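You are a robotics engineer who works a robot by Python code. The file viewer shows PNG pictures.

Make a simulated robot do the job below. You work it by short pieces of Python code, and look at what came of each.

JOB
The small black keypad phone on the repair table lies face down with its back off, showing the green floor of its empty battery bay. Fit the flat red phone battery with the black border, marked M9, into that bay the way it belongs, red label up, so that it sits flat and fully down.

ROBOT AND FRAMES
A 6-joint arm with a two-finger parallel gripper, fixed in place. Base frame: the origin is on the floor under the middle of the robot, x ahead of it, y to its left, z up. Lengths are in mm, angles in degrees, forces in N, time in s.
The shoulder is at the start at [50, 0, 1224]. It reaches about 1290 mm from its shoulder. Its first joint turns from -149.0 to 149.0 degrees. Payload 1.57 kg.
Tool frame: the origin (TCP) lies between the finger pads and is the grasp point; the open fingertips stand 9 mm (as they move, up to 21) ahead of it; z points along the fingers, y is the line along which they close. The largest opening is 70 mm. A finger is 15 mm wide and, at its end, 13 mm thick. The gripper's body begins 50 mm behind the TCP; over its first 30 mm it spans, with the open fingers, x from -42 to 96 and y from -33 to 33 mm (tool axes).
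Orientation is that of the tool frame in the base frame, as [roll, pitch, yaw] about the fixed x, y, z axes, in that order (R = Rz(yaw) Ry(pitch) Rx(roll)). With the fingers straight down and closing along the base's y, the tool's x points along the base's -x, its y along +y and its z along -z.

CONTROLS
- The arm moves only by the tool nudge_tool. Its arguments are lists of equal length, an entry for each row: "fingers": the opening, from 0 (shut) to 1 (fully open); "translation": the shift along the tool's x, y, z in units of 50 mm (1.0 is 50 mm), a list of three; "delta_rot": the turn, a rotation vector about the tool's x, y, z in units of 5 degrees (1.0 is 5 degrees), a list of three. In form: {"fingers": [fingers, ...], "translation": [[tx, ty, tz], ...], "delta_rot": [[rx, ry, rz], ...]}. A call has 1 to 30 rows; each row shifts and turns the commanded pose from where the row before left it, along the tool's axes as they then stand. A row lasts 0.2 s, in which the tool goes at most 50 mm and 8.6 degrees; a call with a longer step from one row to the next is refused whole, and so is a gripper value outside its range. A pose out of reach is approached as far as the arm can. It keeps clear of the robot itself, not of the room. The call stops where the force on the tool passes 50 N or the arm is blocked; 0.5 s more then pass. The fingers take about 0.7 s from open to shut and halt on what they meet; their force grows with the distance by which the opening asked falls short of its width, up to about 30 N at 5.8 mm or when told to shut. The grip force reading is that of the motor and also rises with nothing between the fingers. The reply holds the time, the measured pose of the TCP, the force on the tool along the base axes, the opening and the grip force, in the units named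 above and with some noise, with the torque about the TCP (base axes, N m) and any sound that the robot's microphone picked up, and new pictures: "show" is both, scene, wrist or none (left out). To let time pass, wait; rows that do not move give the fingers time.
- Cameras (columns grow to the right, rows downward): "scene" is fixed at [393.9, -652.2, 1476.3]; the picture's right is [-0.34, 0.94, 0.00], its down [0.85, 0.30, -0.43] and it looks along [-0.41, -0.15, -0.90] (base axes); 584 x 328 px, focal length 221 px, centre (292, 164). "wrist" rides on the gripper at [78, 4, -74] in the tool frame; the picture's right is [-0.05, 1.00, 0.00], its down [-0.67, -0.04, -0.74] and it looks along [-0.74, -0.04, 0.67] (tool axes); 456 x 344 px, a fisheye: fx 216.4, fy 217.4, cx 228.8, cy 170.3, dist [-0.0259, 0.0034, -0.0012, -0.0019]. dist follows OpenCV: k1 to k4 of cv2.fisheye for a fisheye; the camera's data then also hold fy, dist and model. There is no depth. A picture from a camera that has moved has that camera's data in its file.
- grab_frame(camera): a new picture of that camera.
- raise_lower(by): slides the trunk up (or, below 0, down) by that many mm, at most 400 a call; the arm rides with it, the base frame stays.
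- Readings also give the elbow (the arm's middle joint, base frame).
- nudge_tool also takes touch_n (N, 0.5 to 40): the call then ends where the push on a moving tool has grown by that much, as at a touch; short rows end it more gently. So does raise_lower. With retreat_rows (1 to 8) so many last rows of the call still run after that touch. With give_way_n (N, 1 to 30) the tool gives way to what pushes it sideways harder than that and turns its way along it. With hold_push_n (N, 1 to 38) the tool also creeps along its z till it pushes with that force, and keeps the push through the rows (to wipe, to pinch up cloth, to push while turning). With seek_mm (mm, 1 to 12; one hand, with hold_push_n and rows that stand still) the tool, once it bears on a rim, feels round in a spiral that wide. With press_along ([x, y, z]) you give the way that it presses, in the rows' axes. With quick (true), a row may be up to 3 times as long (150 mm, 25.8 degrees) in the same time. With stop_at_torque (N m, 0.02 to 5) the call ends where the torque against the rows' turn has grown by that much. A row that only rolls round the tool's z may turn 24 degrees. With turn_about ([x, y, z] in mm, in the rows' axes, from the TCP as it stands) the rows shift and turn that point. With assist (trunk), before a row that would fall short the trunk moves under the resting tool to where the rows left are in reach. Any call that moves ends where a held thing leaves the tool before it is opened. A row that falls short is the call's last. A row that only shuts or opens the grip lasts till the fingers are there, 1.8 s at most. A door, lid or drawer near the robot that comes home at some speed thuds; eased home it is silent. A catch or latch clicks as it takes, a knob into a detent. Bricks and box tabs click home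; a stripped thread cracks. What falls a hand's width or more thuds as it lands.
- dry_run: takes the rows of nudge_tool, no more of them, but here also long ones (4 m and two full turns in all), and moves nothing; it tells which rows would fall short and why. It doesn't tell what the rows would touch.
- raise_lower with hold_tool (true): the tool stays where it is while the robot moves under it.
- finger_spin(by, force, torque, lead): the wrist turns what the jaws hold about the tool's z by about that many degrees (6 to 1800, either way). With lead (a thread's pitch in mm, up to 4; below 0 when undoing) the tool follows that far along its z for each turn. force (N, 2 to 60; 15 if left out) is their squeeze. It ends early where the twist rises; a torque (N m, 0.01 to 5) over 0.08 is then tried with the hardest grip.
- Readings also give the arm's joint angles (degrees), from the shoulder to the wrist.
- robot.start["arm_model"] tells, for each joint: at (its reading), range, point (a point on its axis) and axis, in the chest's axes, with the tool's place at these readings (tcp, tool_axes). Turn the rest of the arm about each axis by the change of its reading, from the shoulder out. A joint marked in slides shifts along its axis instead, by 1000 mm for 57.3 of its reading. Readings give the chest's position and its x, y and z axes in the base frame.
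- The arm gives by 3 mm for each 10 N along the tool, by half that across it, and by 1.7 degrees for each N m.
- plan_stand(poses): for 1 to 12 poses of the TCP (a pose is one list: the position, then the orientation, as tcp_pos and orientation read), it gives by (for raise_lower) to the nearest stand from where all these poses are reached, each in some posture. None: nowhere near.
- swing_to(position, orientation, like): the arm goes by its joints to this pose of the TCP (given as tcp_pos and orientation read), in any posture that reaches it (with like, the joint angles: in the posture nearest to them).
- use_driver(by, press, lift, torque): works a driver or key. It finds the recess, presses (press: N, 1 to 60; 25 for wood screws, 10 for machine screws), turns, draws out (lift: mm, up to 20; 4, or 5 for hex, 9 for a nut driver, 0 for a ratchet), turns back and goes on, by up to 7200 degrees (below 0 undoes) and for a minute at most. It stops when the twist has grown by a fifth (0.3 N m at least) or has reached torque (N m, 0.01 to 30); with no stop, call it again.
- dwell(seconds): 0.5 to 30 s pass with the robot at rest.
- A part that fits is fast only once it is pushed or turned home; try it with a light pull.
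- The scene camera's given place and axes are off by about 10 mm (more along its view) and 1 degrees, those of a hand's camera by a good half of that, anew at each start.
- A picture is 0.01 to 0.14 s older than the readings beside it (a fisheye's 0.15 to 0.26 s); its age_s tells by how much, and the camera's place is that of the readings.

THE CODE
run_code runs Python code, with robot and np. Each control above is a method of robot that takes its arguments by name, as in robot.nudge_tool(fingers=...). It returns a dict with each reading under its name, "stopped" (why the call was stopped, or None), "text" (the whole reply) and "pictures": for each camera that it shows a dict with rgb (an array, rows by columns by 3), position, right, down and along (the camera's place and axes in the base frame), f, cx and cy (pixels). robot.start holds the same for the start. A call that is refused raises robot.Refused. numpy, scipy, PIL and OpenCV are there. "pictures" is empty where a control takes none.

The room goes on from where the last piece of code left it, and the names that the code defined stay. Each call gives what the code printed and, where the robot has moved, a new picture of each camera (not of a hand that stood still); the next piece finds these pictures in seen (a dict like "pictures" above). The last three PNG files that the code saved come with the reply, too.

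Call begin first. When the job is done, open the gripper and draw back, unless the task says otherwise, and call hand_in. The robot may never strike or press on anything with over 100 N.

Request:
begin()

```text
The code runs in /workdir/runs/start0.
clock: 0.0
tcp_pos: [15.4, -687.5, 1037.8]
orientation: [-179.9, 0.0, -180.0]
ft_force: [0.3, -0.3, 0.0]
moment: [0.0, 0.02, 0.03]
opening: 69.7
grip_force: 0.0
joint angles: [92.9, 0.0, 6.2, 5.7, 0.0, -90.0, -92.9]
elbow: [23.9, -586.0, 1224.7]
trunk travel left (down, up): [-719.0, 251.0]
chest position: [-0.5, 0.8, 1223.8]
chest axes: [[1.0, 0.0002, 0.0002], [-0.0002, 1.0, 0.0], [-0.0002, 0.0, 1.0]]
at 0 s; pictures: scene, wrist
```

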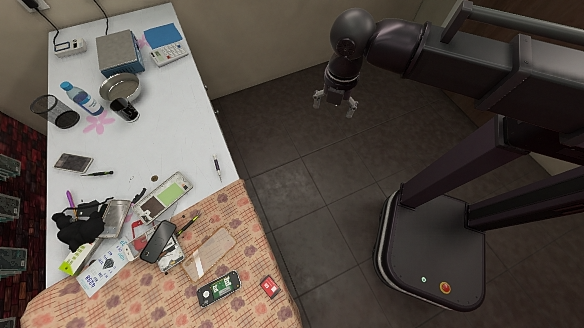

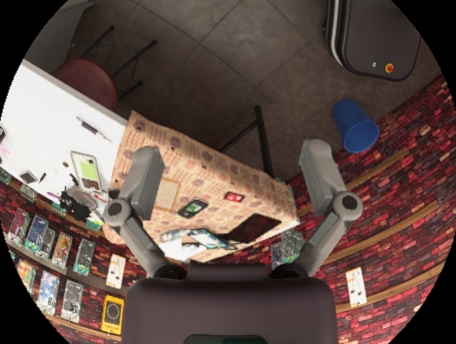

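```python
import numpy as np, cv2
from PIL import Image
s=robot.start
for k,v in s.items():
    if k!='pictures': print(k, v)
for c,p in s['pictures'].items():
    print(c,{k:v for k,v in p.items() if k!='rgb'})
def save(img,name,box=None,sc=3):
    a=np.asarray(img)
    if box is not None:
        a=a[box[1]:box[3],box[0]:box[2]]
    a=cv2.resize(a,None,fx=sc,fy=sc,interpolation=cv2.INTER_CUBIC)
    Image.fromarray(a).save(name)
save(s['pictures']['scene']['rgb'],'a.png',(130,200,330,328),6)
save(s['pictures']['wrist']['rgb'],'b.png',None,3)
```

```text
stopped None
text clock: 0.0
tcp_pos: [15.4, -687.5, 1037.8]
orientation: [-179.9, 0.0, -180.0]
ft_force: [0.3, -0.3, 0.0]
moment: [0.0, 0.02, 0.03]
opening: 69.7
grip_force: 0.0
joint angles: [92.9, 0.0, 6.2, 5.7, 0.0, -90.0, -92.9]
elbow: [23.9, -586.0, 1224.7]
trunk travel left (down, up): [-719.0, 251.0]
chest position: [-0.5, 0.8, 1223.8]
chest axes: [[1.0, 0.0002, 0.0002], [-0.0002, 1.0, 0.0], [-0.0002, 0.0, 1.0]]
clock 0.0
tcp_pos [15.4, -687.5, 1037.8]
orientation [-179.9, 0.0, -180.0]
ft_force [0.3, -0.3, 0.0]
moment [0.0, 0.02, 0.03]
opening 69.7
grip_force 0.0
joint angles [92.9, 0.0, 6.2, 5.7, 0.0, -90.0, -92.9]
elbow [23.9, -586.0, 1224.7]
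trunk travel left (down, up) [-719.0, 251.0]
chest position [-0.5, 0.8, 1223.8]
chest axes [[1.0, 0.0002, 0.0002], [-0.0002, 1.0, 0.0], [-0.0002, 0.0, 1.0]]
arm_model {'at': [92.87, 0.01, 6.22, 5.68, 0.0, -89.99, -92.88], 'range': [[-147.0, 147.0], [0.0, 0.0], [0.0, 18.0], [0.0, 18.0], [-164.0, 164.0], [-115.0, 115.0], [-172.0, 172.0]], 'point': [[50.3, 0.0, -109.9], [50.3, 0.0, 0.1], [26.8, -468.0, 0.2], [20.9, -586.9, 0.2], [20.9, -586.9, 0.2], [15.9, -686.8, 0.2], [15.8, -686.8, -64.8]], 'axis': [[-0.0002, 0.0, -1.0], [0.0, 0.0, 0.0], [-0.0501, -0.9988, 0.0001], [-0.0501, -0.9988, 0.0001], [-0.0501, -0.9988, 0.0001], [-0.9987, 0.0501, 0.0003], [-0.0003, -0.0002, -1.0]], 'slides': [False, False, True, True, False, False, False], 'tcp': [15.8, -686.8, -185.9], 'tool_axes': [[-1.0, -0.0002, 0.0003], [-0.0002, 1.0, -0.0002], [-0.0003, -0.0002, -1.0]]}
scene {'position': array([ 393.9, -652.2, 1476.3]), 'right': array([-0.3373,  0.9414,  0.    ]), 'down': array([ 0.8494,  0.3044, -0.4311]), 'along': array([-0.4058, -0.1454, -0.9023]), 'f': 221.1, 'cx': 292.0, 'cy': 164.0, 'age_s': 0.037}
wrist {'position': array([ -61.5, -681.4, 1111.2]), 'right': array([ 5.270e-02,  9.986e-01, -3.000e-04]), 'down': array([ 0.666 , -0.035 ,  0.7451]), 'along': array([ 0.7441, -0.0395, -0.6669]), 'f': 216.4, 'cx': 228.8, 'cy': 170.3, 'fy': 217.4, 'dist': array([-0.0259,  0.0034, -0.0012, -0.0019]), 'model': 'fisheye', 'age_s': 0.184}
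at 0 s; pictures: a.png, b.png
```

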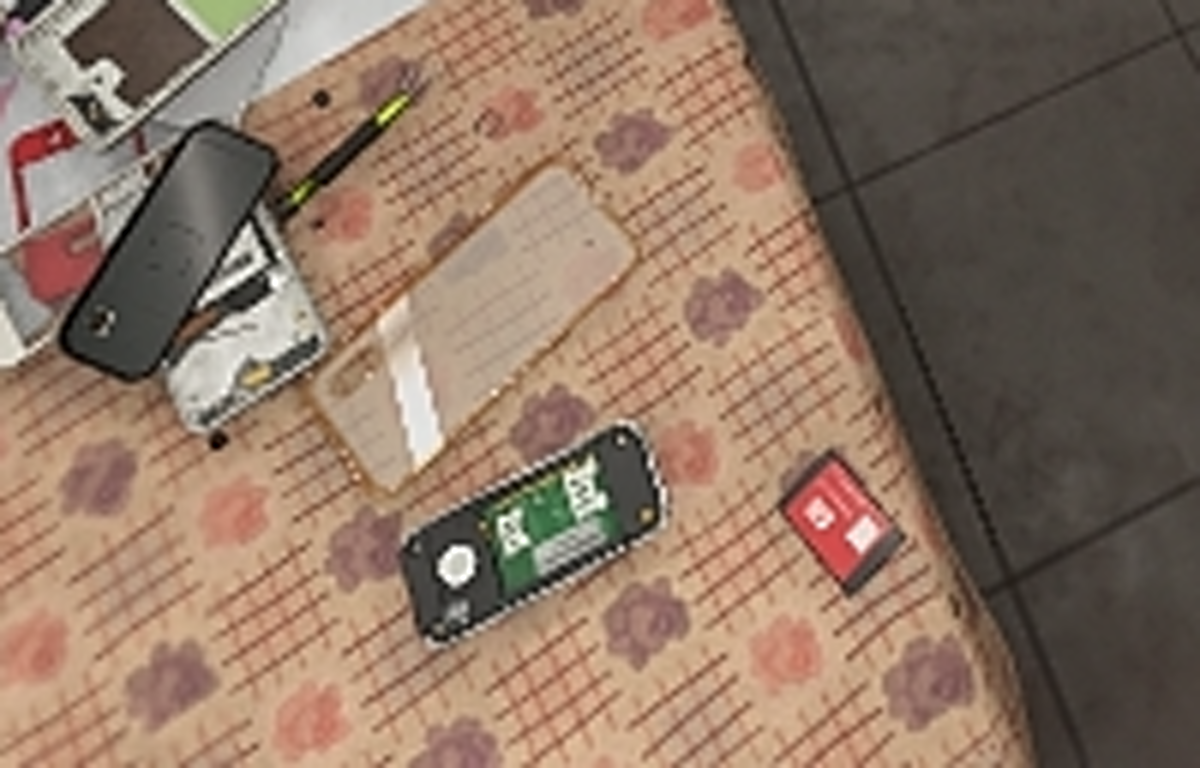

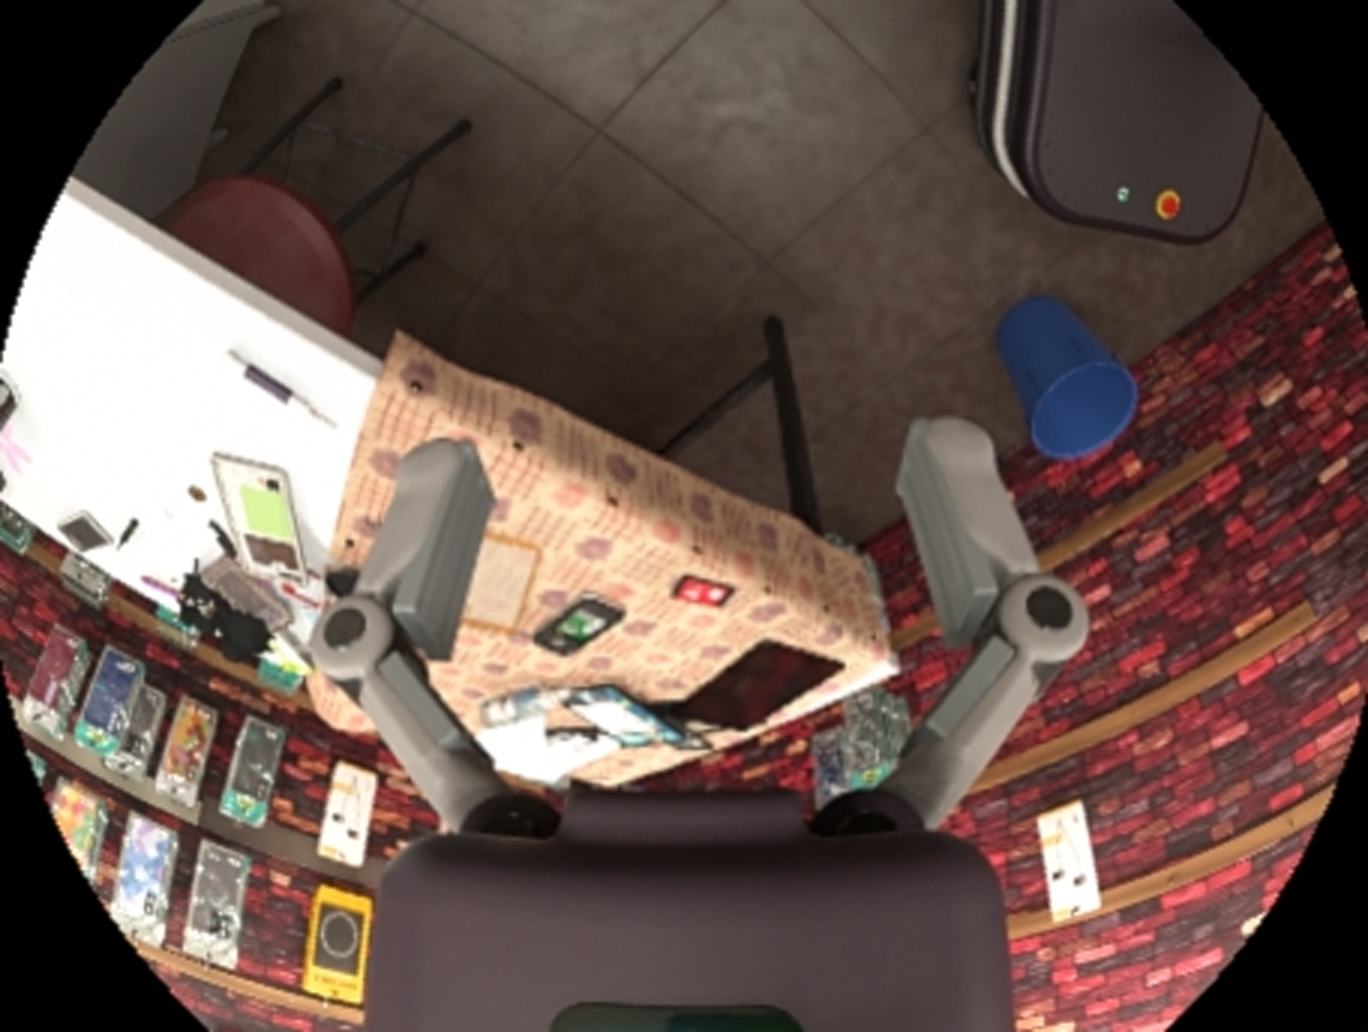

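```python
from scipy.spatial.transform import Rotation as Rot
def ray(p,u,v):
    if p.get('model')=='fisheye':
        K=np.array([[p['f'],0,p['cx']],[0,p['fy'],p['cy']],[0,0,1.]])
        x=(u-p['cx'])/p['f']; y=(v-p['cy'])/p['fy']
        td=np.hypot(x,y); th=td; k=p['dist']
        for i in range(20):
            th=td/(1+k[0]*th**2+k[1]*th**4+k[2]*th**6+k[3]*th**8)
        d=np.array([x/max(td,1e-9)*np.sin(th),y/max(td,1e-9)*np.sin(th),np.cos(th)])
    else:
        d=np.array([(u-p['cx'])/p['f'],(v-p['cy'])/p['f'],1.])
    d=d[0]*np.array(p['right'])+d[1]*np.array(p['down'])+d[2]*np.array(p['along'])
    return np.array(p['position'],float), d/np.linalg.norm(d)
def proj(p,X):
    X=np.asarray(X,float)-np.array(p['position'])
    x=X@np.array(p['right']); y=X@np.array(p['down']); z=X@np.array(p['along'])
    if p.get('model')=='fisheye':
        r=np.hypot(x,y); th=np.arctan2(r,z); k=p['dist']
        td=th*(1+k[0]*th**2+k[1]*th**4+k[2]*th**6+k[3]*th**8)
        r=np.maximum(r,1e-9)
        return np.stack([p['cx']+p['f']*td*x/r,p['cy']+p['fy']*td*y/r],-1)
    return np.stack([p['cx']+p['f']*x/z,p['cy']+p['f']*y/z],-1)
def tri(rays):
    A=np.zeros((3,3));b=np.zeros(3)
    for o,d in rays:
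        M=np.eye(3)-np.outer(d,d);A+=M;b+=M@o
    X=np.linalg.solve(A,b)
    return X,[round(float(np.linalg.norm(np.cross(X-o,d))),2) for o,d in rays]
def onz(p,u,v,z):
    o,d=ray(p,u,v); return o+d*(z-o[2])/d[2]
P=s['pictures']
print(tri([ray(P['scene'],270.3,286.8),ray(P['wrist'],234,197)]))
print(tri([ray(P['scene'],219.2,289.2),ray(P['wrist'],193.3,208)]))
save(P['scene']['rgb'],'a.png',None,3)
```

```text
(array([ 456.78251226, -694.7854268 ,  751.27631803]), [1.06, 1.06])
(array([ 511.72755011, -827.65190117,  752.30843955]), [3.19, 3.19])
at 0 s; pictures: a.png
```

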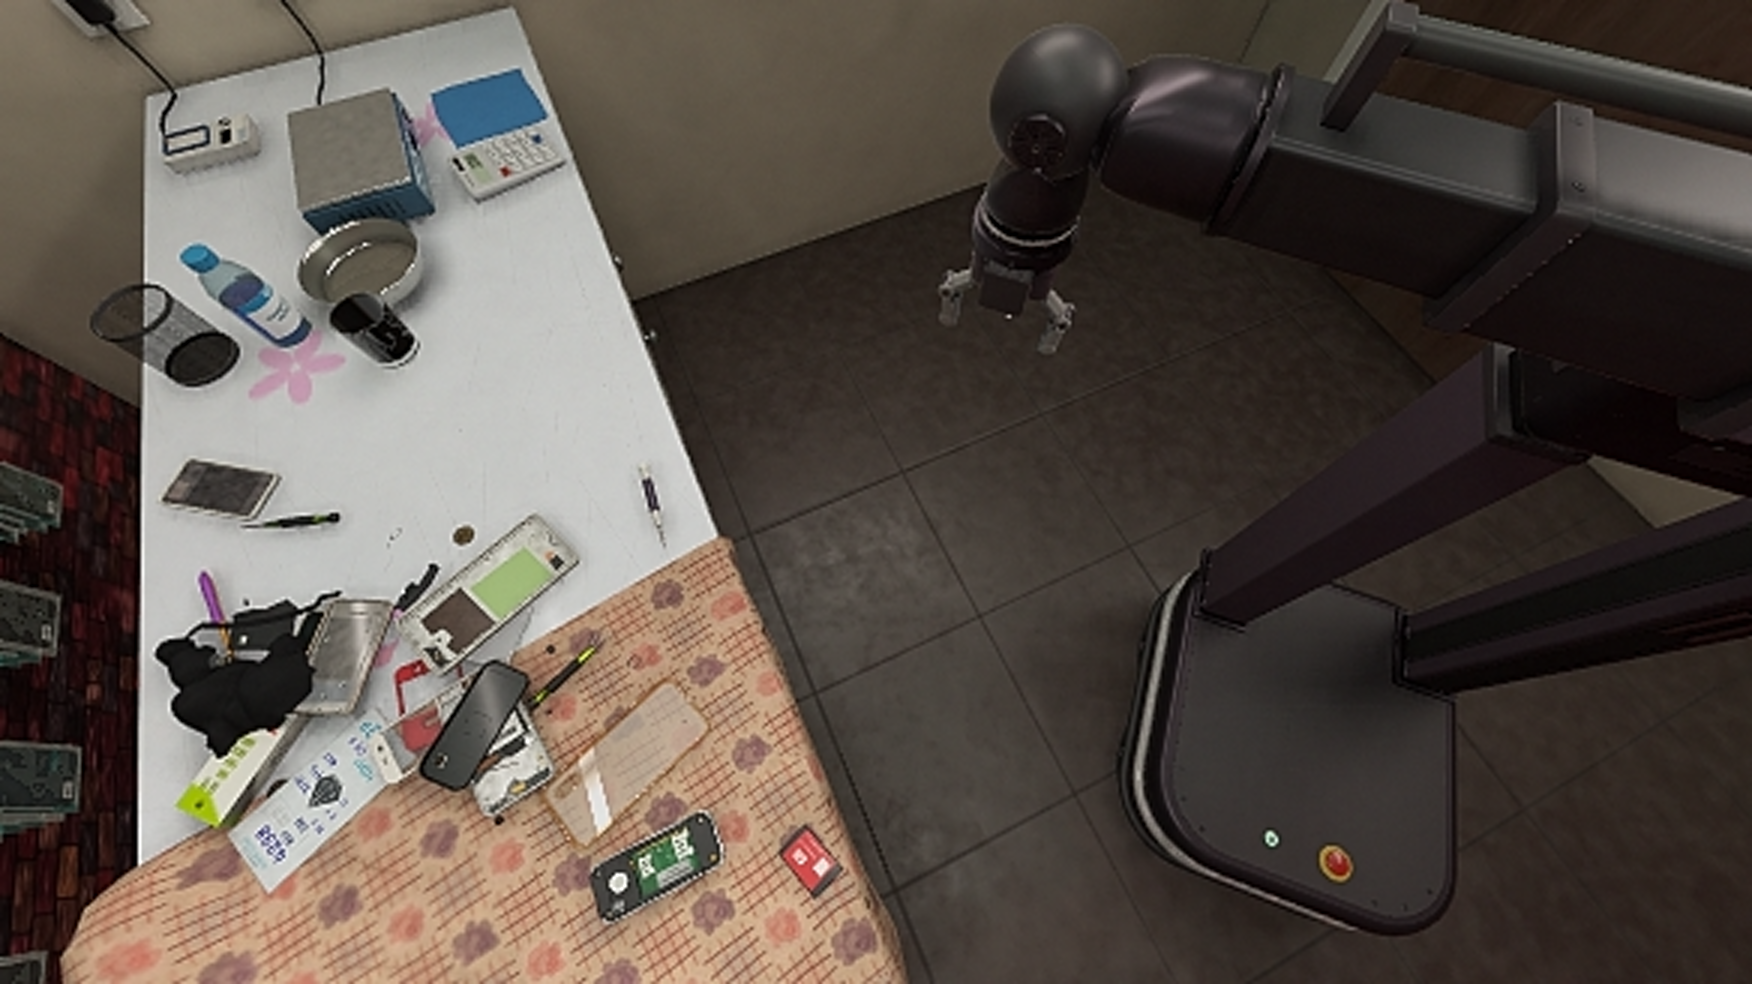

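```python
cur=dict(s)
def RM(o): return Rot.from_euler('xyz',o,degrees=True).as_matrix()
def Rdown(yaw): # yaw: direction of tool x in base, deg
    c,sn=np.cos(np.radians(yaw)),np.sin(np.radians(yaw))
    x=np.array([c,sn,0]);z=np.array([0,0,-1.]);return np.stack([x,np.cross(z,x),z],1)
def rows(p0,R0,p1,R1,step=30,astep=6,n=None):
    p0=np.array(p0,float);p1=np.array(p1,float)
    rv=Rot.from_matrix(R0.T@R1).as_rotvec()
    if n is None: n=max(1,int(np.ceil(np.linalg.norm(p1-p0)/step)),int(np.ceil(np.degrees(np.linalg.norm(rv))/astep)))
    T=[];D=[];R=R0.copy()
    for i in range(n):
        T.append((R.T@(p1-p0)/n/50).tolist());D.append((np.degrees(rv)/n/5).tolist())
        R=R@Rot.from_rotvec(rv/n).as_matrix()
    return T,D
p0=np.array(cur['tcp_pos']);R0=RM(cur['orientation'])
print(R0)
for tgt,yaw in [((440,-690,1037),180),((440,-690,900),180),((440,-690,760),120)]:
    T,D=rows(p0,R0,tgt,Rdown(yaw))
    print(robot.dry_run(fingers=[1]*len(T),translation=T,delta_rot=D)['text'])
```

```text
[[-1.00000000e+00 -1.22464493e-16  2.13741080e-19]
 [-1.22464680e-16  9.99998477e-01 -1.74532837e-03]
 [-1.20370622e-35 -1.74532837e-03 -9.99998477e-01]]
every row is in reach
would fall short: row 1, 2, 3, 4, 5, 6, 7, 8, 9, 10, 11, 12, 13, 14, 15 (row 1: the arm can't take that pose from this posture; short by 25.0 mm and 0.0 degrees; no clear posture reaches the last pose from here; with assist the robot looks for a place from which the rows are in reach)
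would fall short: row 1, 2, 3, 4, 5, 6, 7, 8, 9, 10, 11, 12, 13, 14, 15, 16, 17 (row 1: the arm can't take that pose from this posture; short by 28.0 mm and 3.0 degrees; no clear posture reaches the last pose from here; with assist the robot looks for a place from which the rows are in reach)
at 0 s; pictures: scene, wrist
```

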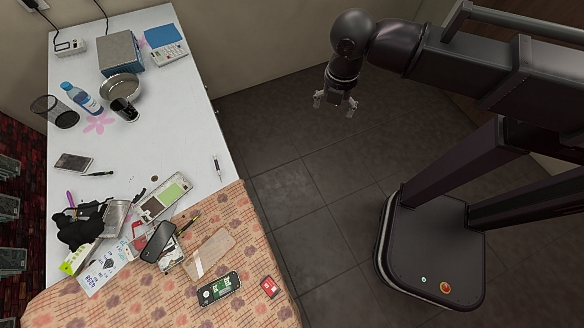

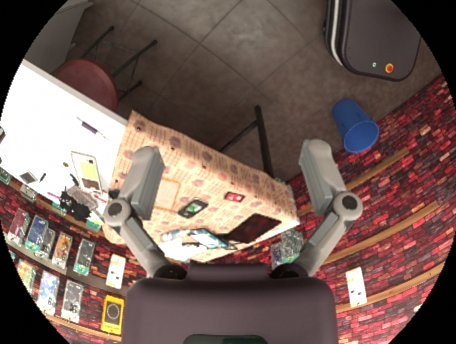

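```python
for dz in [2,5,10,20,30,40,50,60,80,-10,-30,-50,-80]:
    T,D=rows(p0,R0,p0+[0,0,-dz],R0,step=5)
    print(dz,robot.dry_run(fingers=[1]*len(T),translation=T,delta_rot=D)['text'][:300])
print(robot.plan_stand(poses=[[440,-690,760,180,0,120]]))
print(robot.plan_stand(poses=[[440,-690,760,180,0,120],[440,-690,790,180,0,120]]))
print(robot.plan_stand(poses=[[440,-690,760,180,0,120],[440,-690,850,180,0,120]]))
```

```text
2 every row is in reach
5 would fall short: row 1 (row 1: the arm can't take that pose from this posture; short by 5.0 mm and 0.0 degrees; no clear posture reaches the last pose from here; with assist the robot looks for a place from which the rows are in reach)
10 would fall short: row 1, 2 (row 1: the arm can't take that pose from this posture; short by 5.0 mm and 0.0 degrees; no clear posture reaches the last pose from here; with assist the robot looks for a place from which the rows are in reach)
20 would fall short: row 1, 2, 3, 4 (row 1: the arm can't take that pose from this posture; short by 5.0 mm and 0.0 degrees; no clear posture reaches the last pose from here; with assist the robot looks for a place from which the rows are in reach)
30 would fall short: row 1, 2, 3, 4, 5, 6 (row 1: the arm can't take that pose from this posture; short by 5.0 mm and 0.0 degrees; no clear posture reaches the last pose from here; with assist the robot looks for a place from which the rows are in reach)
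40 would fall short: row 1, 2, 3, 4, 5, 6, 7, 8 (row 1: the arm can't take that pose from this posture; short by 5.0 mm and 0.0 degrees; no clear posture reaches the last pose from here; with assist the robot looks for a place from which the rows are in reach)
50 would fall short: row 1, 2, 3, 4, 5, 6, 7, 8, 9, 10 (row 1: the arm can't take that pose from this posture; short by 5.0 mm and 0.0 degrees; the last pose is in reach with the trunk moved by -50.0 mm; with assist the robot looks for a place from which the rows are in reach)
60 would fall short: row 1, 2, 3, 4, 5, 6, 7, 8, 9, 10, 11, 12 (row 1: the arm can't take that pose from this posture; short by 5.0 mm and 0.0 degrees; no clear posture reaches the last pose from here; with assist the robot looks for a place from which the rows are in reach)
80 would fall short: row 1, 2, 3, 4, 5, 6, 7, 8, 9, 10, 11, 12, 13, 14, 15, 16 (row 1: the arm can't take that pose from this posture; short by 5.0 mm and 0.0 degrees; no clear posture reaches the last pose from here; with assist the robot looks for a place from which the rows are in reach)
-10 would fall short: row 1, 2 (row 1: the arm can't take that pose from this posture; short by 5.0 mm and 0.0 degrees; no clear posture reaches the last pose from here; with assist the robot looks for a place from which the rows are in reach)
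-30 would fall short: row 1, 2, 3, 4, 5, 6 (row 1: the arm can't take that pose from this posture; short by 5.0 mm and 0.0 degrees; no clear posture reaches the last pose from here; with assist the robot looks for a place from which the rows are in reach)
-50 would fall short: row 1, 2, 3, 4, 5, 6, 7, 8, 9, 10 (row 1: the arm can't take that pose from this posture; short by 5.0 mm and 0.0 degrees; the last pose is in reach with the trunk moved by 50.0 mm; with assist the robot looks for a place from which the rows are in reach)
-80 would fall short: row 1, 2, 3, 4, 5, 6, 7, 8, 9, 10, 11, 12, 13, 14, 15, 16 (row 1: the arm can't take that pose from this posture; short by 5.0 mm and 0.0 degrees; no clear posture reaches the last pose from here; with assist the robot looks for a place from which the rows are in reach)
{'stopped': None, 'text': 'by: None', 'by': None, 'pictures': {}}
{'stopped': None, 'text': 'by: None', 'by': None, 'pictures': {}}
{'stopped': None, 'text': 'by: None', 'by': None, 'pictures': {}}
at 0 s; pictures: scene, wrist
```

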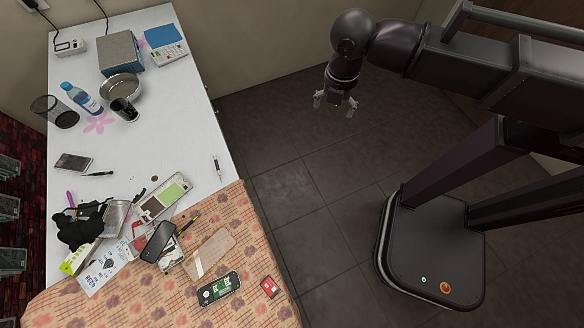

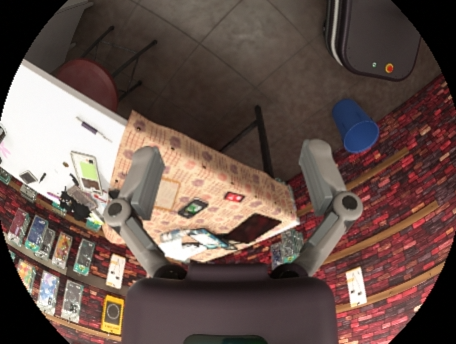

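```python
def brief(r):
    print({k:r[k] for k in ['clock','tcp_pos','orientation','ft_force','moment','opening','grip_force','joint angles','trunk travel left (down, up)','stopped'] if k in r})
def upd(r):
    global cur
    cur=r; return r
r=upd(robot.nudge_tool(fingers=[1]*4,translation=[[0,0,.1]]*4,delta_rot=[[0,0,0]]*4))
print(r['text'])
r=upd(robot.nudge_tool(fingers=[1]*4,translation=[[0,0,-.1]]*4,delta_rot=[[0,0,0]]*4))
print(r['text'])
```

```text
clock: 0.3
tcp_pos: [15.5, -687.5, 1037.8]
orientation: [-179.9, 0.0, -180.0]
ft_force: [0.6, 0.2, -0.1]
moment: [0.0, 0.02, 0.02]
opening: 69.7
grip_force: 0.1
joint angles: [92.9, 0.0, 6.2, 5.7, 0.0, -90.0, -92.9]
elbow: [23.9, -586.0, 1224.7]
out of reach, approached as far as the arm can: row 1 (row 1: the arm can't take that pose from this posture; short by 5.0 mm and 0.0 degrees)
joints allow a turn about the tool's z of: [260.0, -80.0]
trunk travel left (down, up): [-719.0, 251.0]
chest position: [-0.5, 0.9, 1223.8]
chest axes: [[1.0, 0.0002, 0.0002], [-0.0002, 1.0, 0.0], [-0.0002, 0.0, 1.0]]
clock: 0.6
tcp_pos: [15.4, -687.5, 1037.8]
orientation: [-179.9, 0.0, -180.0]
ft_force: [0.2, 0.0, -0.4]
moment: [-0.03, -0.04, 0.01]
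opening: 69.7
grip_force: 0.0
joint angles: [92.9, 0.0, 6.2, 5.7, 0.0, -90.0, -92.9]
elbow: [23.9, -586.0, 1224.7]
out of reach, approached as far as the arm can: row 1 (row 1: the arm can't take that pose from this posture; short by 5.0 mm and 0.0 degrees)
joints allow a turn about the tool's z of: [260.0, -80.0]
trunk travel left (down, up): [-719.0, 251.0]
chest position: [-0.5, 0.9, 1223.8]
chest axes: [[1.0, 0.0002, 0.0002], [-0.0002, 1.0, 0.0], [-0.0002, 0.0, 1.0]]
at 1 s; pictures: scene, wrist
```

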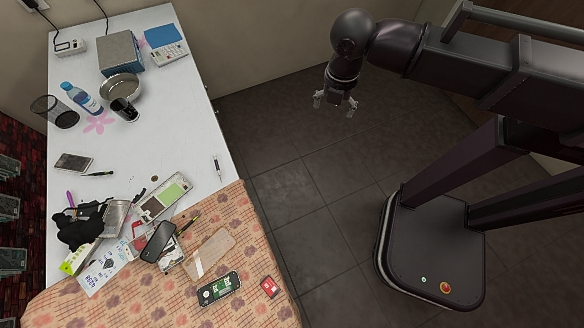

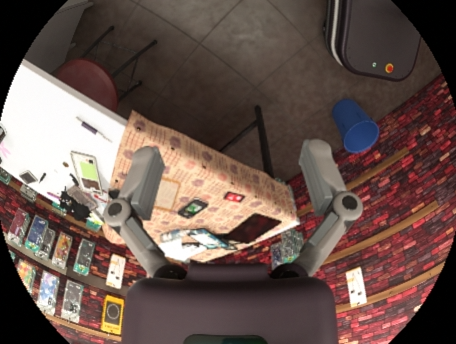

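```python
L=186.1
FING=1.0
def pose(): return np.array(cur['tcp_pos'],float),RM(cur['orientation'])
def plan(xy,R1,step=25,astep=5,n=None):
    p0,R0=pose()
    zc=p0[2]-L*R0[2,2]
    rv=Rot.from_matrix(R0.T@R1).as_rotvec()
    d=np.array(xy,float)-p0[:2]
    if n is None: n=max(1,int(np.ceil(np.linalg.norm(d)/step)),int(np.ceil(np.degrees(np.linalg.norm(rv))/astep)))
    T=[];D=[];R=R0.copy();p=p0.copy()
    for i in range(1,n+1):
        Rn=R0@Rot.from_rotvec(rv*i/n).as_matrix()
        pn=np.r_[p0[:2]+d*i/n, zc+L*Rn[2,2]]
        T.append((R.T@(pn-p)/50).tolist());D.append((np.degrees(rv)/n/5).tolist())
        R=Rn;p=pn
    return T,D
def move(xy,R1=None,step=25,astep=5,n=None,verbose=True,**kw):
    if R1 is None: R1=pose()[1]
    T,D=plan(xy,R1,step,astep,n)
    for i in range(0,len(T),30):
        t=T[i:i+30];d=D[i:i+30]
        r=upd(robot.nudge_tool(fingers=[FING]*len(t),translation=t,delta_rot=d,**kw))
        if r['stopped'] or 'out of reach' in r['text']:
            print('!!',r['text']);break
    if verbose: brief(r)
    return r
def lift(by,verbose=True,**kw):
    r=upd(robot.raise_lower(by=float(by),**kw))
    if verbose: brief(r)
    return r
def grab(c='wrist'):
    return robot.grab_frame(camera=c)['pictures'][c]
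move((450,-740),Rdown(180))
lift(-130)
```

```text
{'clock': 4.7, 'tcp_pos': [448.9, -739.0, 1037.1], 'orientation': [-179.9, -0.1, -180.0], 'ft_force': [0.2, 0.0, 0.9], 'moment': [0.02, -0.03, 0.03], 'opening': 69.7, 'grip_force': 0.0, 'joint angles': [61.6, 0.0, 10.5, 10.1, -0.1, -90.0, -61.6], 'trunk travel left (down, up)': [-719.0, 251.0], 'stopped': None}
{'clock': 6.5, 'tcp_pos': [448.9, -738.9, 905.9], 'orientation': [-179.9, 0.0, -180.0], 'ft_force': [0.2, 0.0, 0.2], 'moment': [-0.01, 0.02, -0.01], 'opening': 69.7, 'grip_force': 0.0, 'joint angles': [61.6, 0.0, 10.5, 10.1, 0.0, -90.0, -61.6], 'trunk travel left (down, up)': [-589.0, 381.0], 'stopped': None}
at 6 s; pictures: scene, wrist
```

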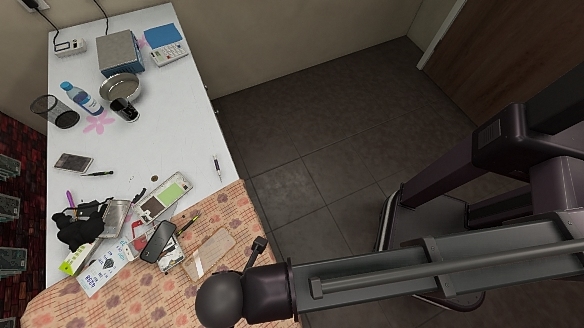

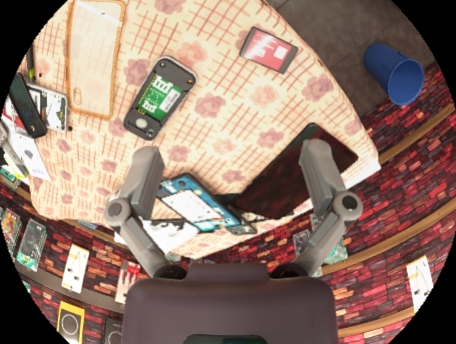

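```python
def ortho(p,c,z,half=(60,60),res=0.125,ang=0,grid=10,name=None,gamma=1.0):
    # image right = e1 (angle ang in base), image up = e2
    a=np.radians(ang);e1=np.array([np.cos(a),np.sin(a),0]);e2=np.array([-np.sin(a),np.cos(a),0])
    us=np.arange(-half[0],half[0],res);vs=np.arange(half[1],-half[1],-res)
    U,V=np.meshgrid(us,vs)
    X=np.array([c[0],c[1],z])+U[...,None]*e1+V[...,None]*e2
    uv=proj(p,X).astype(np.float32)
    im=cv2.remap(np.ascontiguousarray(p['rgb']),uv[...,0],uv[...,1],cv2.INTER_CUBIC)
    if gamma!=1: im=(255*(im/255.)**gamma).astype(np.uint8)
    if grid:
        for g in np.arange(-200,201,grid):
            if abs(g)<half[0]:
                x=int(round((g+half[0])/res));cv2.line(im,(x,0),(x,10),(0,255,255),1);cv2.putText(im,str(g),(x+2,22),0,.4,(0,255,255),1)
            if abs(g)<half[1]:
                y=int(round((half[1]-g)/res));cv2.line(im,(0,y),(10,y),(0,255,255),1);cv2.putText(im,str(g),(12,y+4),0,.4,(0,255,255),1)
    if name: Image.fromarray(im).save(name)
    return im
views=[seen['wrist']]
w=seen['wrist']
print(tri([ray(P['scene'],270.3,286.8),ray(P['wrist'],234,197),ray(w,269,50)]))
print(tri([ray(P['scene'],219.2,289.2),ray(P['wrist'],193.3,208),ray(w,160,98)]))
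ortho(w,(480,-760),755,(130,150),.3,name='a.png')
save(w['rgb'],'b.png',(100,10,320,160),6)
```

```text
(array([ 447.68744629, -694.38173049,  754.37503299]), [8.9, 2.71, 10.69])
(array([ 503.4455051 , -826.59928308,  751.27640112]), [9.12, 5.96, 12.59])
at 6 s; pictures: a.png, b.png
```

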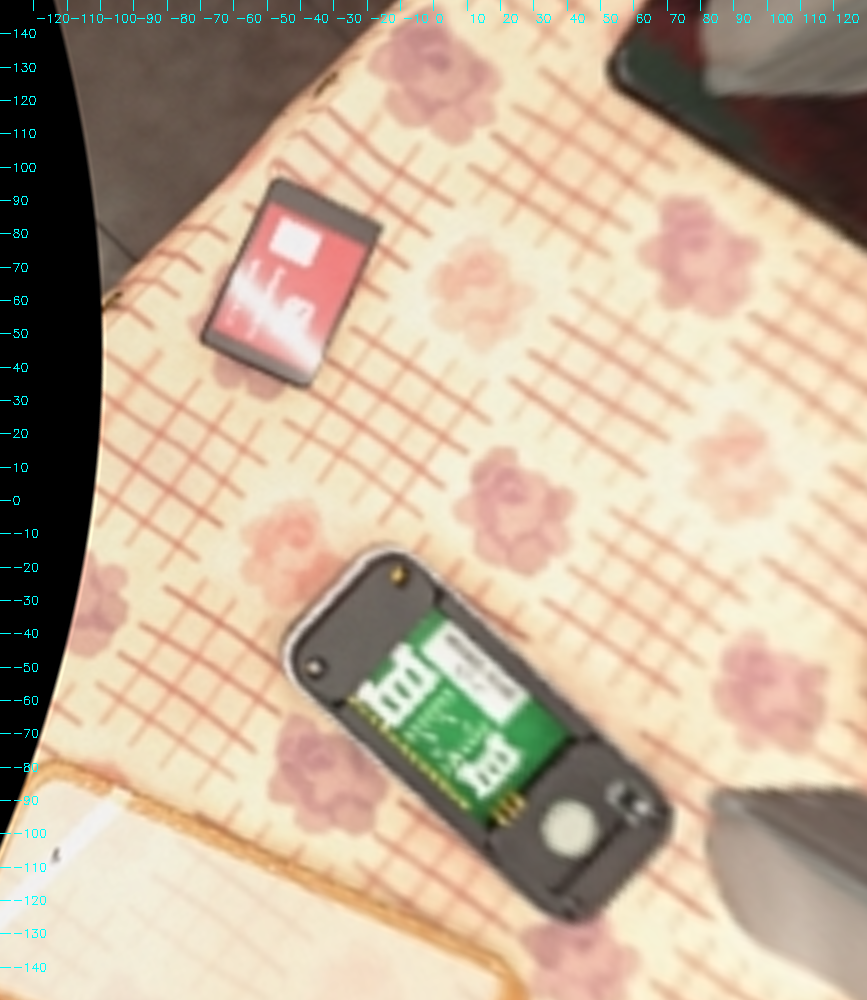

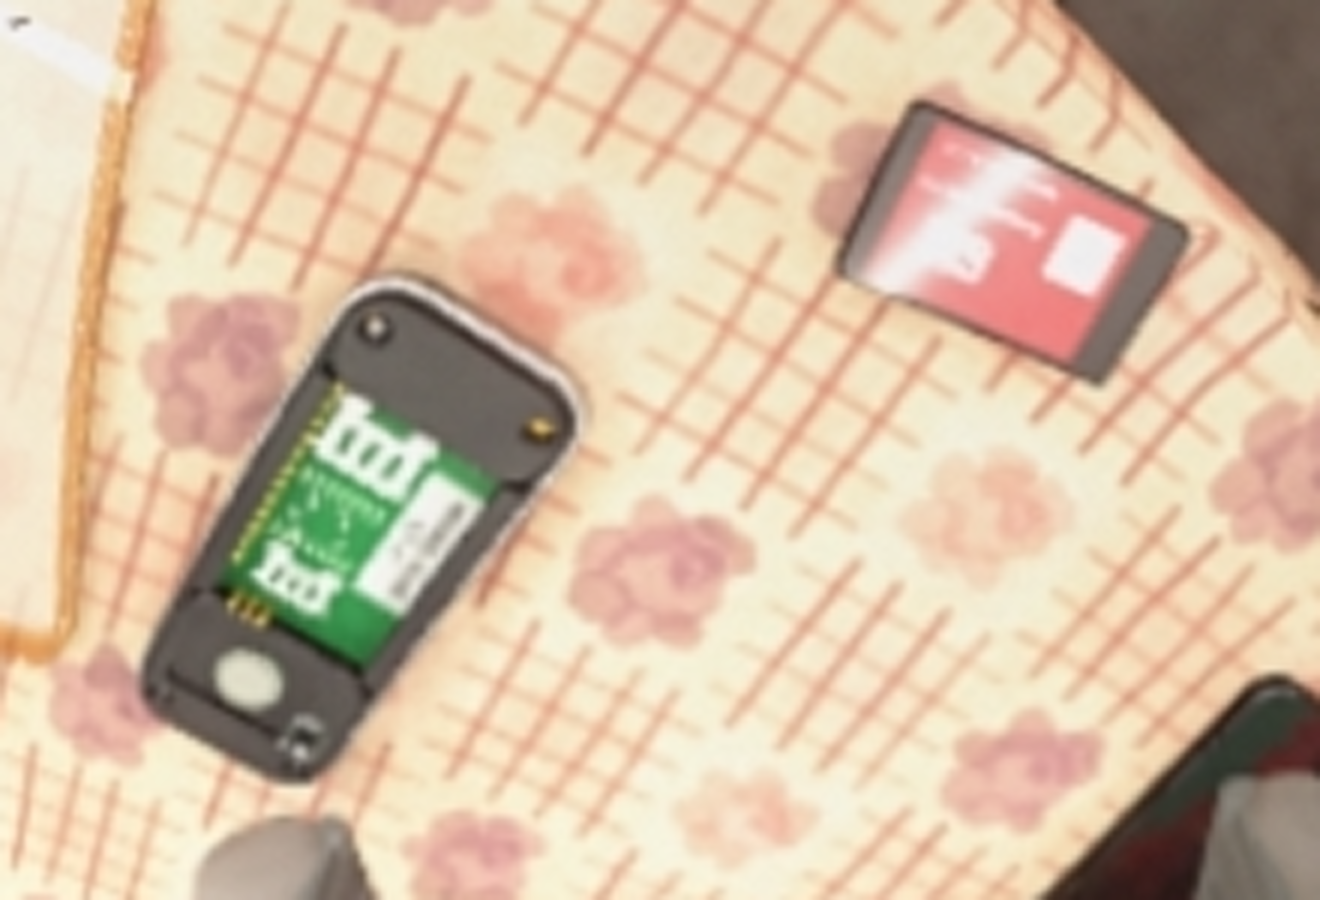

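```python
move((505,-845),Rdown(133))
v=grab();views.append(v)
lift(-60)
v=grab();views.append(v)
lift(-45)
v=grab();views.append(v)
save(v['rgb'],'a.png',(130,20,330,220),6)
ortho(v,(492,-830),760,(70,40),.12,ang=-47,name='b.png')
```

```text
{'clock': 8.9, 'tcp_pos': [504.8, -846.0, 907.8], 'orientation': [179.7, -0.4, 132.9], 'ft_force': [-0.9, 0.7, -0.4], 'moment': [-0.02, -0.01, -0.01], 'opening': 69.7, 'grip_force': 0.1, 'joint angles': [61.7, 0.0, 14.0, 13.6, 0.1, -90.4, -14.6], 'trunk travel left (down, up)': [-589.0, 381.0], 'stopped': None}
{'clock': 10.0, 'tcp_pos': [505.2, -845.1, 846.7], 'orientation': [179.8, -0.3, 133.0], 'ft_force': [-0.1, 0.7, 0.4], 'moment': [-0.02, -0.02, 0.01], 'opening': 69.7, 'grip_force': 0.1, 'joint angles': [61.7, 0.0, 14.0, 13.6, 0.1, -90.3, -14.7], 'trunk travel left (down, up)': [-529.0, 441.0], 'stopped': None}
{'clock': 11.1, 'tcp_pos': [505.2, -845.2, 802.7], 'orientation': [179.8, -0.3, 133.0], 'ft_force': [1.4, 0.2, 0.4], 'moment': [0.04, 0.04, 0.01], 'opening': 69.7, 'grip_force': 0.1, 'joint angles': [61.7, 0.0, 14.0, 13.6, 0.1, -90.3, -14.7], 'trunk travel left (down, up)': [-484.0, 486.0], 'stopped': None}
at 11 s; pictures: scene, wrist, a.png, b.png
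```

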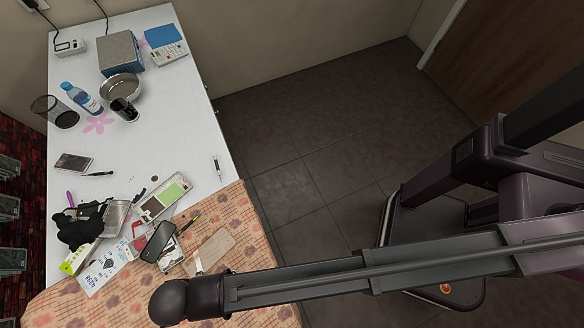

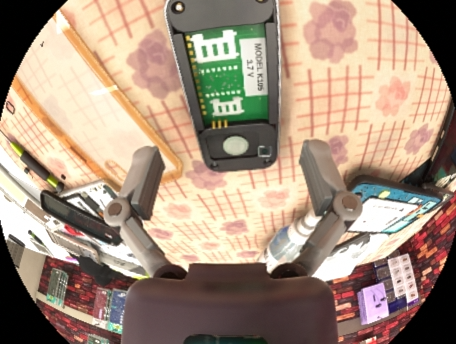

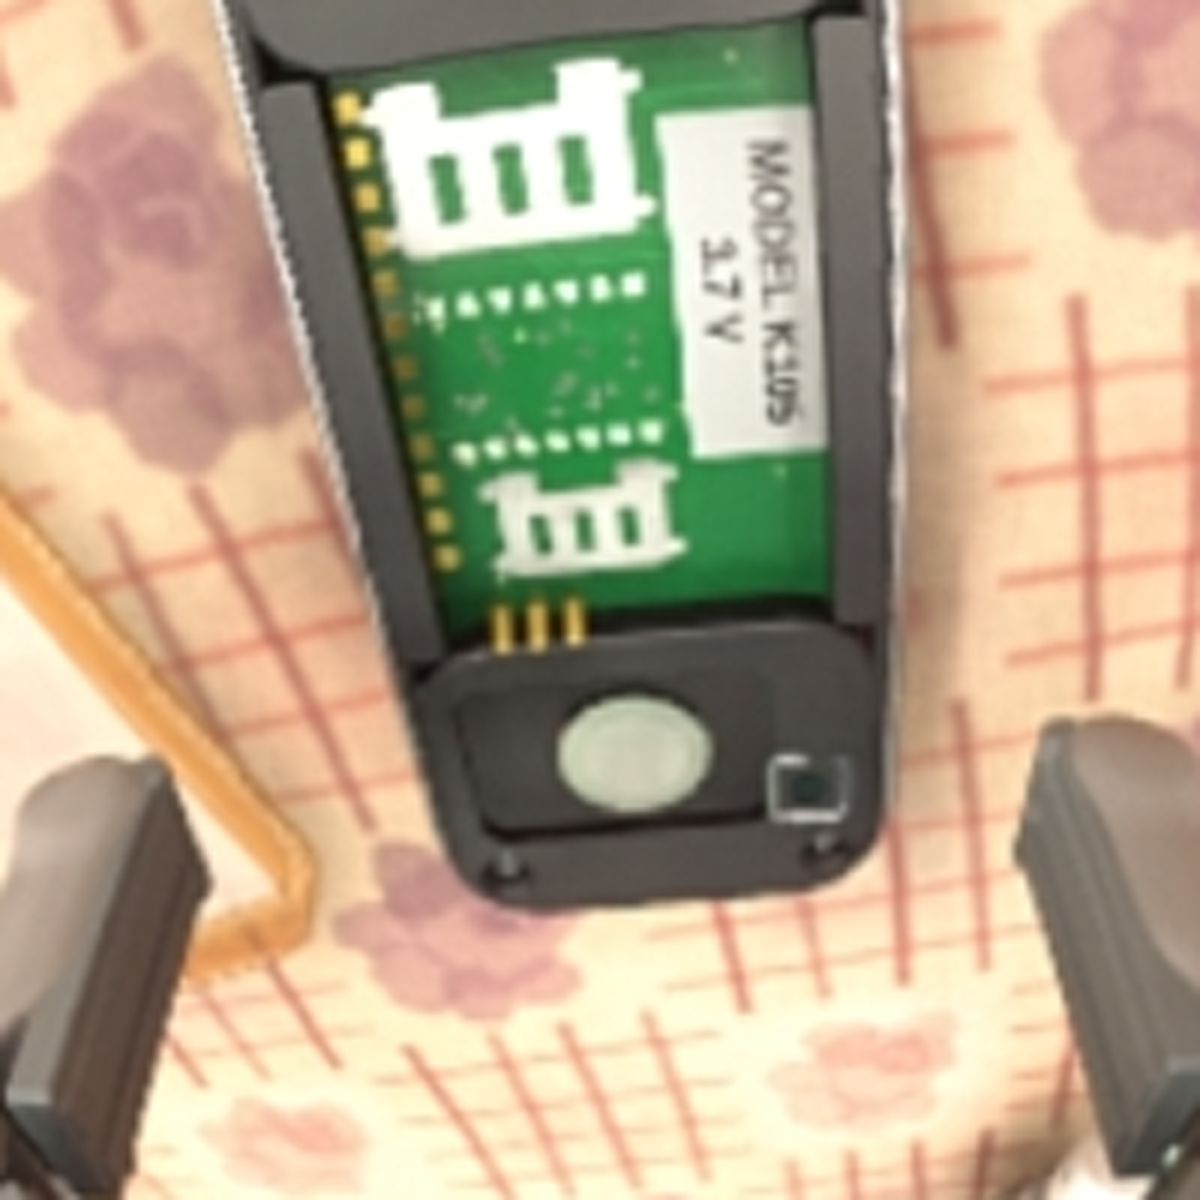

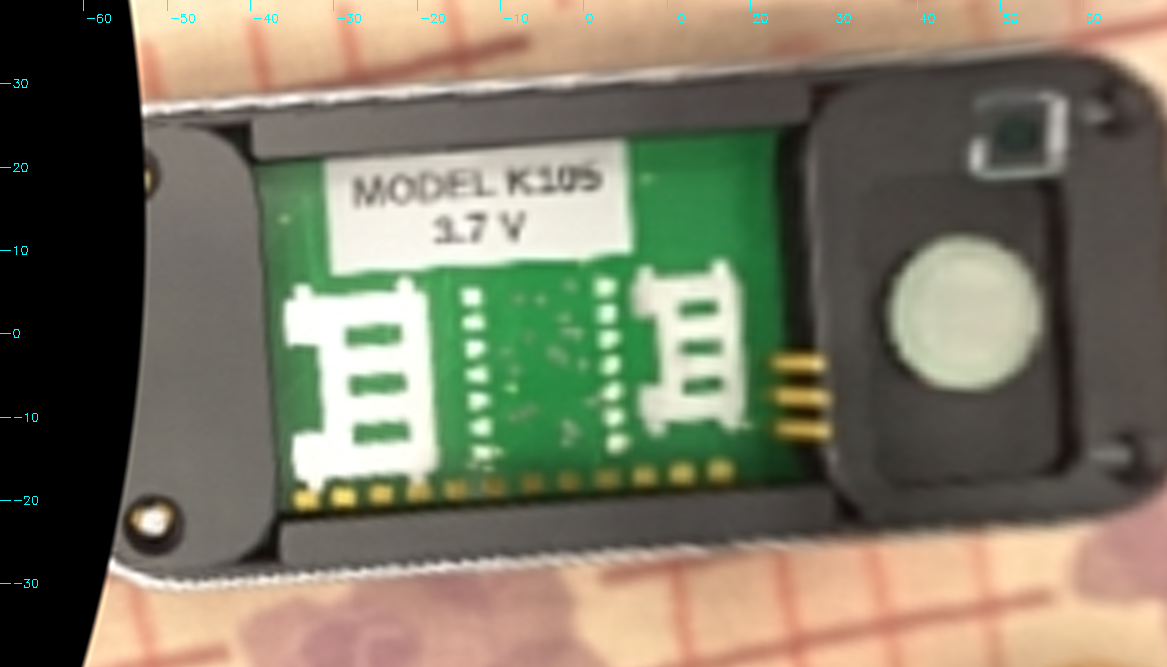

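```python
DB=[]
def snap(tag=''):
    global cur
    r=robot.dwell(seconds=0.5); upd(r)
    v=dict(grab()); v['tcp']=np.array(r['tcp_pos']); v['R']=RM(r['orientation']); v['tag']=tag; v['j']=r['joint angles']
    DB.append(v); return v
v=snap('p133')
print(v['R'].T@(v['position']-v['tcp']), v['R'].T@v['right'], v['R'].T@v['down'],v['R'].T@v['along'])
lift(25,False)
snap('p133')
def look(c,yaw,ahead):
    a=np.radians(yaw)
    move(np.array(c)-ahead*np.array([np.cos(a),np.sin(a)]),Rdown(yaw),verbose=False)
    return snap('y%d'%yaw)
ph=(489,-825)
for yaw in [133,180,225,90,45,0,-40]:
    look(ph,yaw,0 if yaw==133 else 10)
brief(cur)
im=[ortho(v,ph,775,(70,40),.3,ang=-44,grid=20) for v in DB]
Image.fromarray(np.vstack([np.hstack(im[i:i+3]) for i in (0,3,6)])).save('a.png')
```

```text
[ 77.71089396   3.99633384 -73.88062179] [-5.25664914e-02  9.98618258e-01  9.10562234e-04] [-0.66645077 -0.03441556 -0.74472439] [-0.7436231  -0.0397386   0.66748092]
{'clock': 34.7, 'tcp_pos': [481.3, -820.5, 828.1], 'orientation': [179.9, 0.0, -39.7], 'ft_force': [0.2, 0.3, 0.0], 'moment': [0.01, -0.02, 0.0], 'opening': 69.7, 'grip_force': 0.1, 'joint angles': [62.2, 0.0, 13.0, 12.6, -0.1, -89.9, 157.4], 'trunk travel left (down, up)': [-509.0, 461.0], 'stopped': None}
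at 35 s; pictures: scene, wrist, a.png
```

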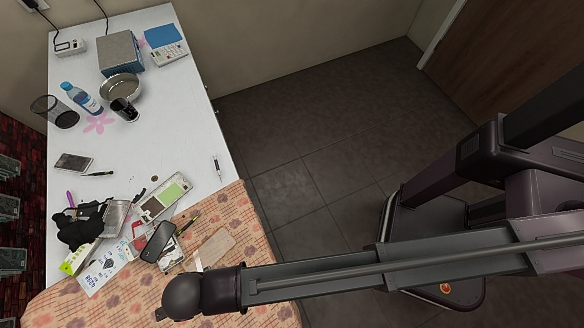

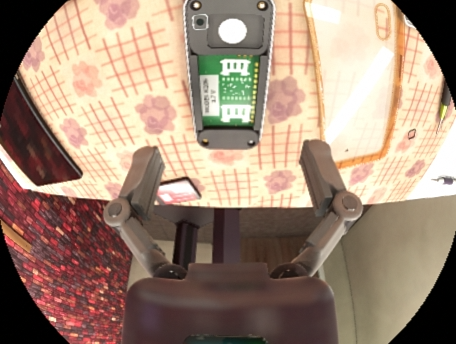

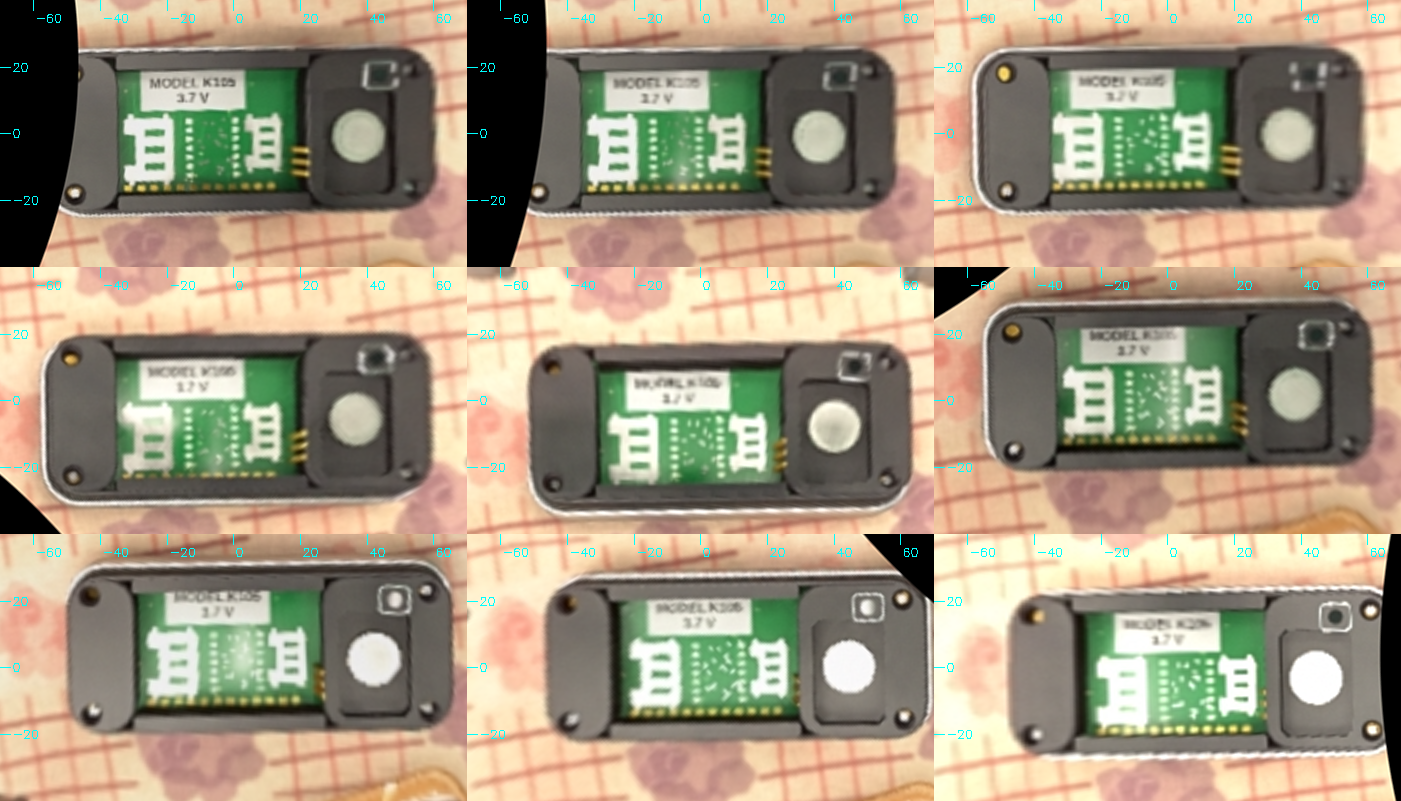

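```python
bt=(440,-697)
lift(-15,False)
n0=len(DB)
for yaw in [-25,65,155,245]:
    look(bt,yaw,10)
brief(cur)
im=[ortho(v,bt,767,(45,35),.15,ang=65,grid=10) for v in DB[n0:]]
Image.fromarray(np.vstack([np.hstack(im[i:i+2]) for i in (0,2)])).save('a.png')
```

```text
{'clock': 51.8, 'tcp_pos': [444.3, -688.5, 812.4], 'orientation': [179.7, 0.2, -114.9], 'ft_force': [0.3, 0.1, 0.2], 'moment': [0.0, -0.01, 0.0], 'opening': 69.7, 'grip_force': 0.0, 'joint angles': [60.2, 0.0, 9.1, 8.8, 0.1, -90.3, -125.3], 'trunk travel left (down, up)': [-494.0, 476.0], 'stopped': None}
at 52 s; pictures: scene, wrist, a.png
```

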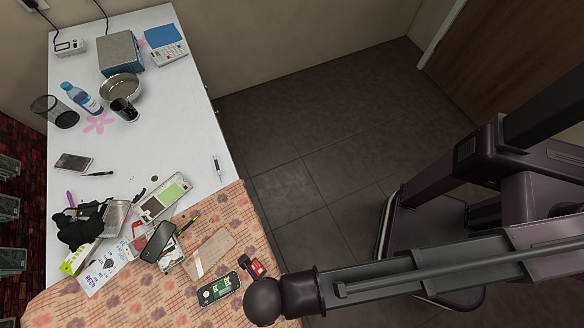

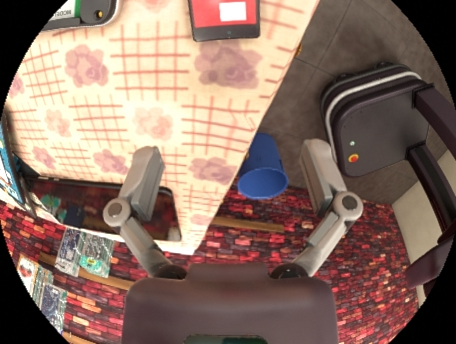

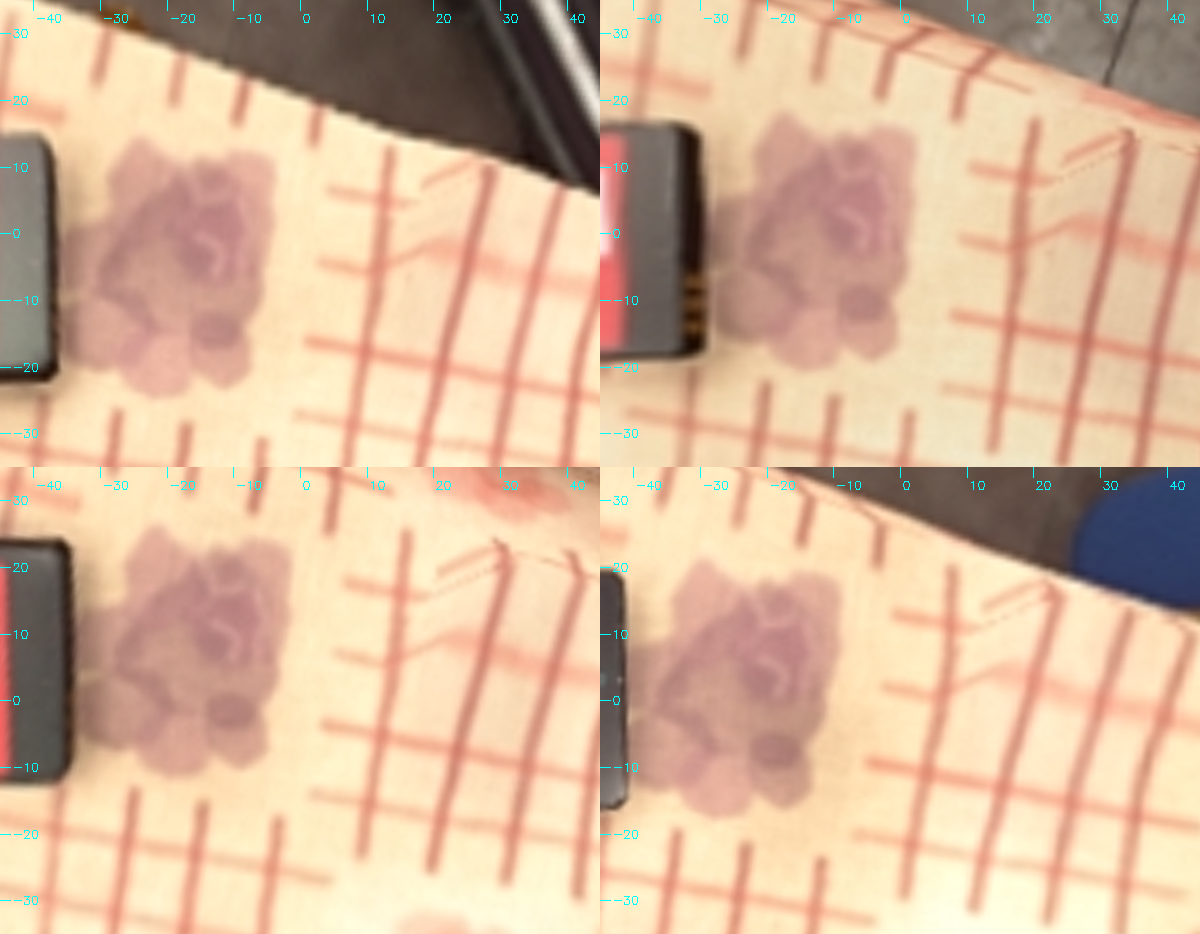

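```python
allv=[P['wrist']]+views+DB
im=[]
for i,v in enumerate(allv):
    a=ortho(v,(440,-750),767,(90,100),.8,grid=0); cv2.putText(a,str(i),(5,20),0,.7,(0,255,0),2); im.append(a)
while len(im)%6: im.append(im[0]*0)
Image.fromarray(np.vstack([np.hstack(im[i:i+6]) for i in range(0,len(im),6)])).save('a.png')
save(seen['scene']['rgb'],'b.png',(130,200,330,328),6)
```

```text
at 52 s; pictures: a.png, b.png
```

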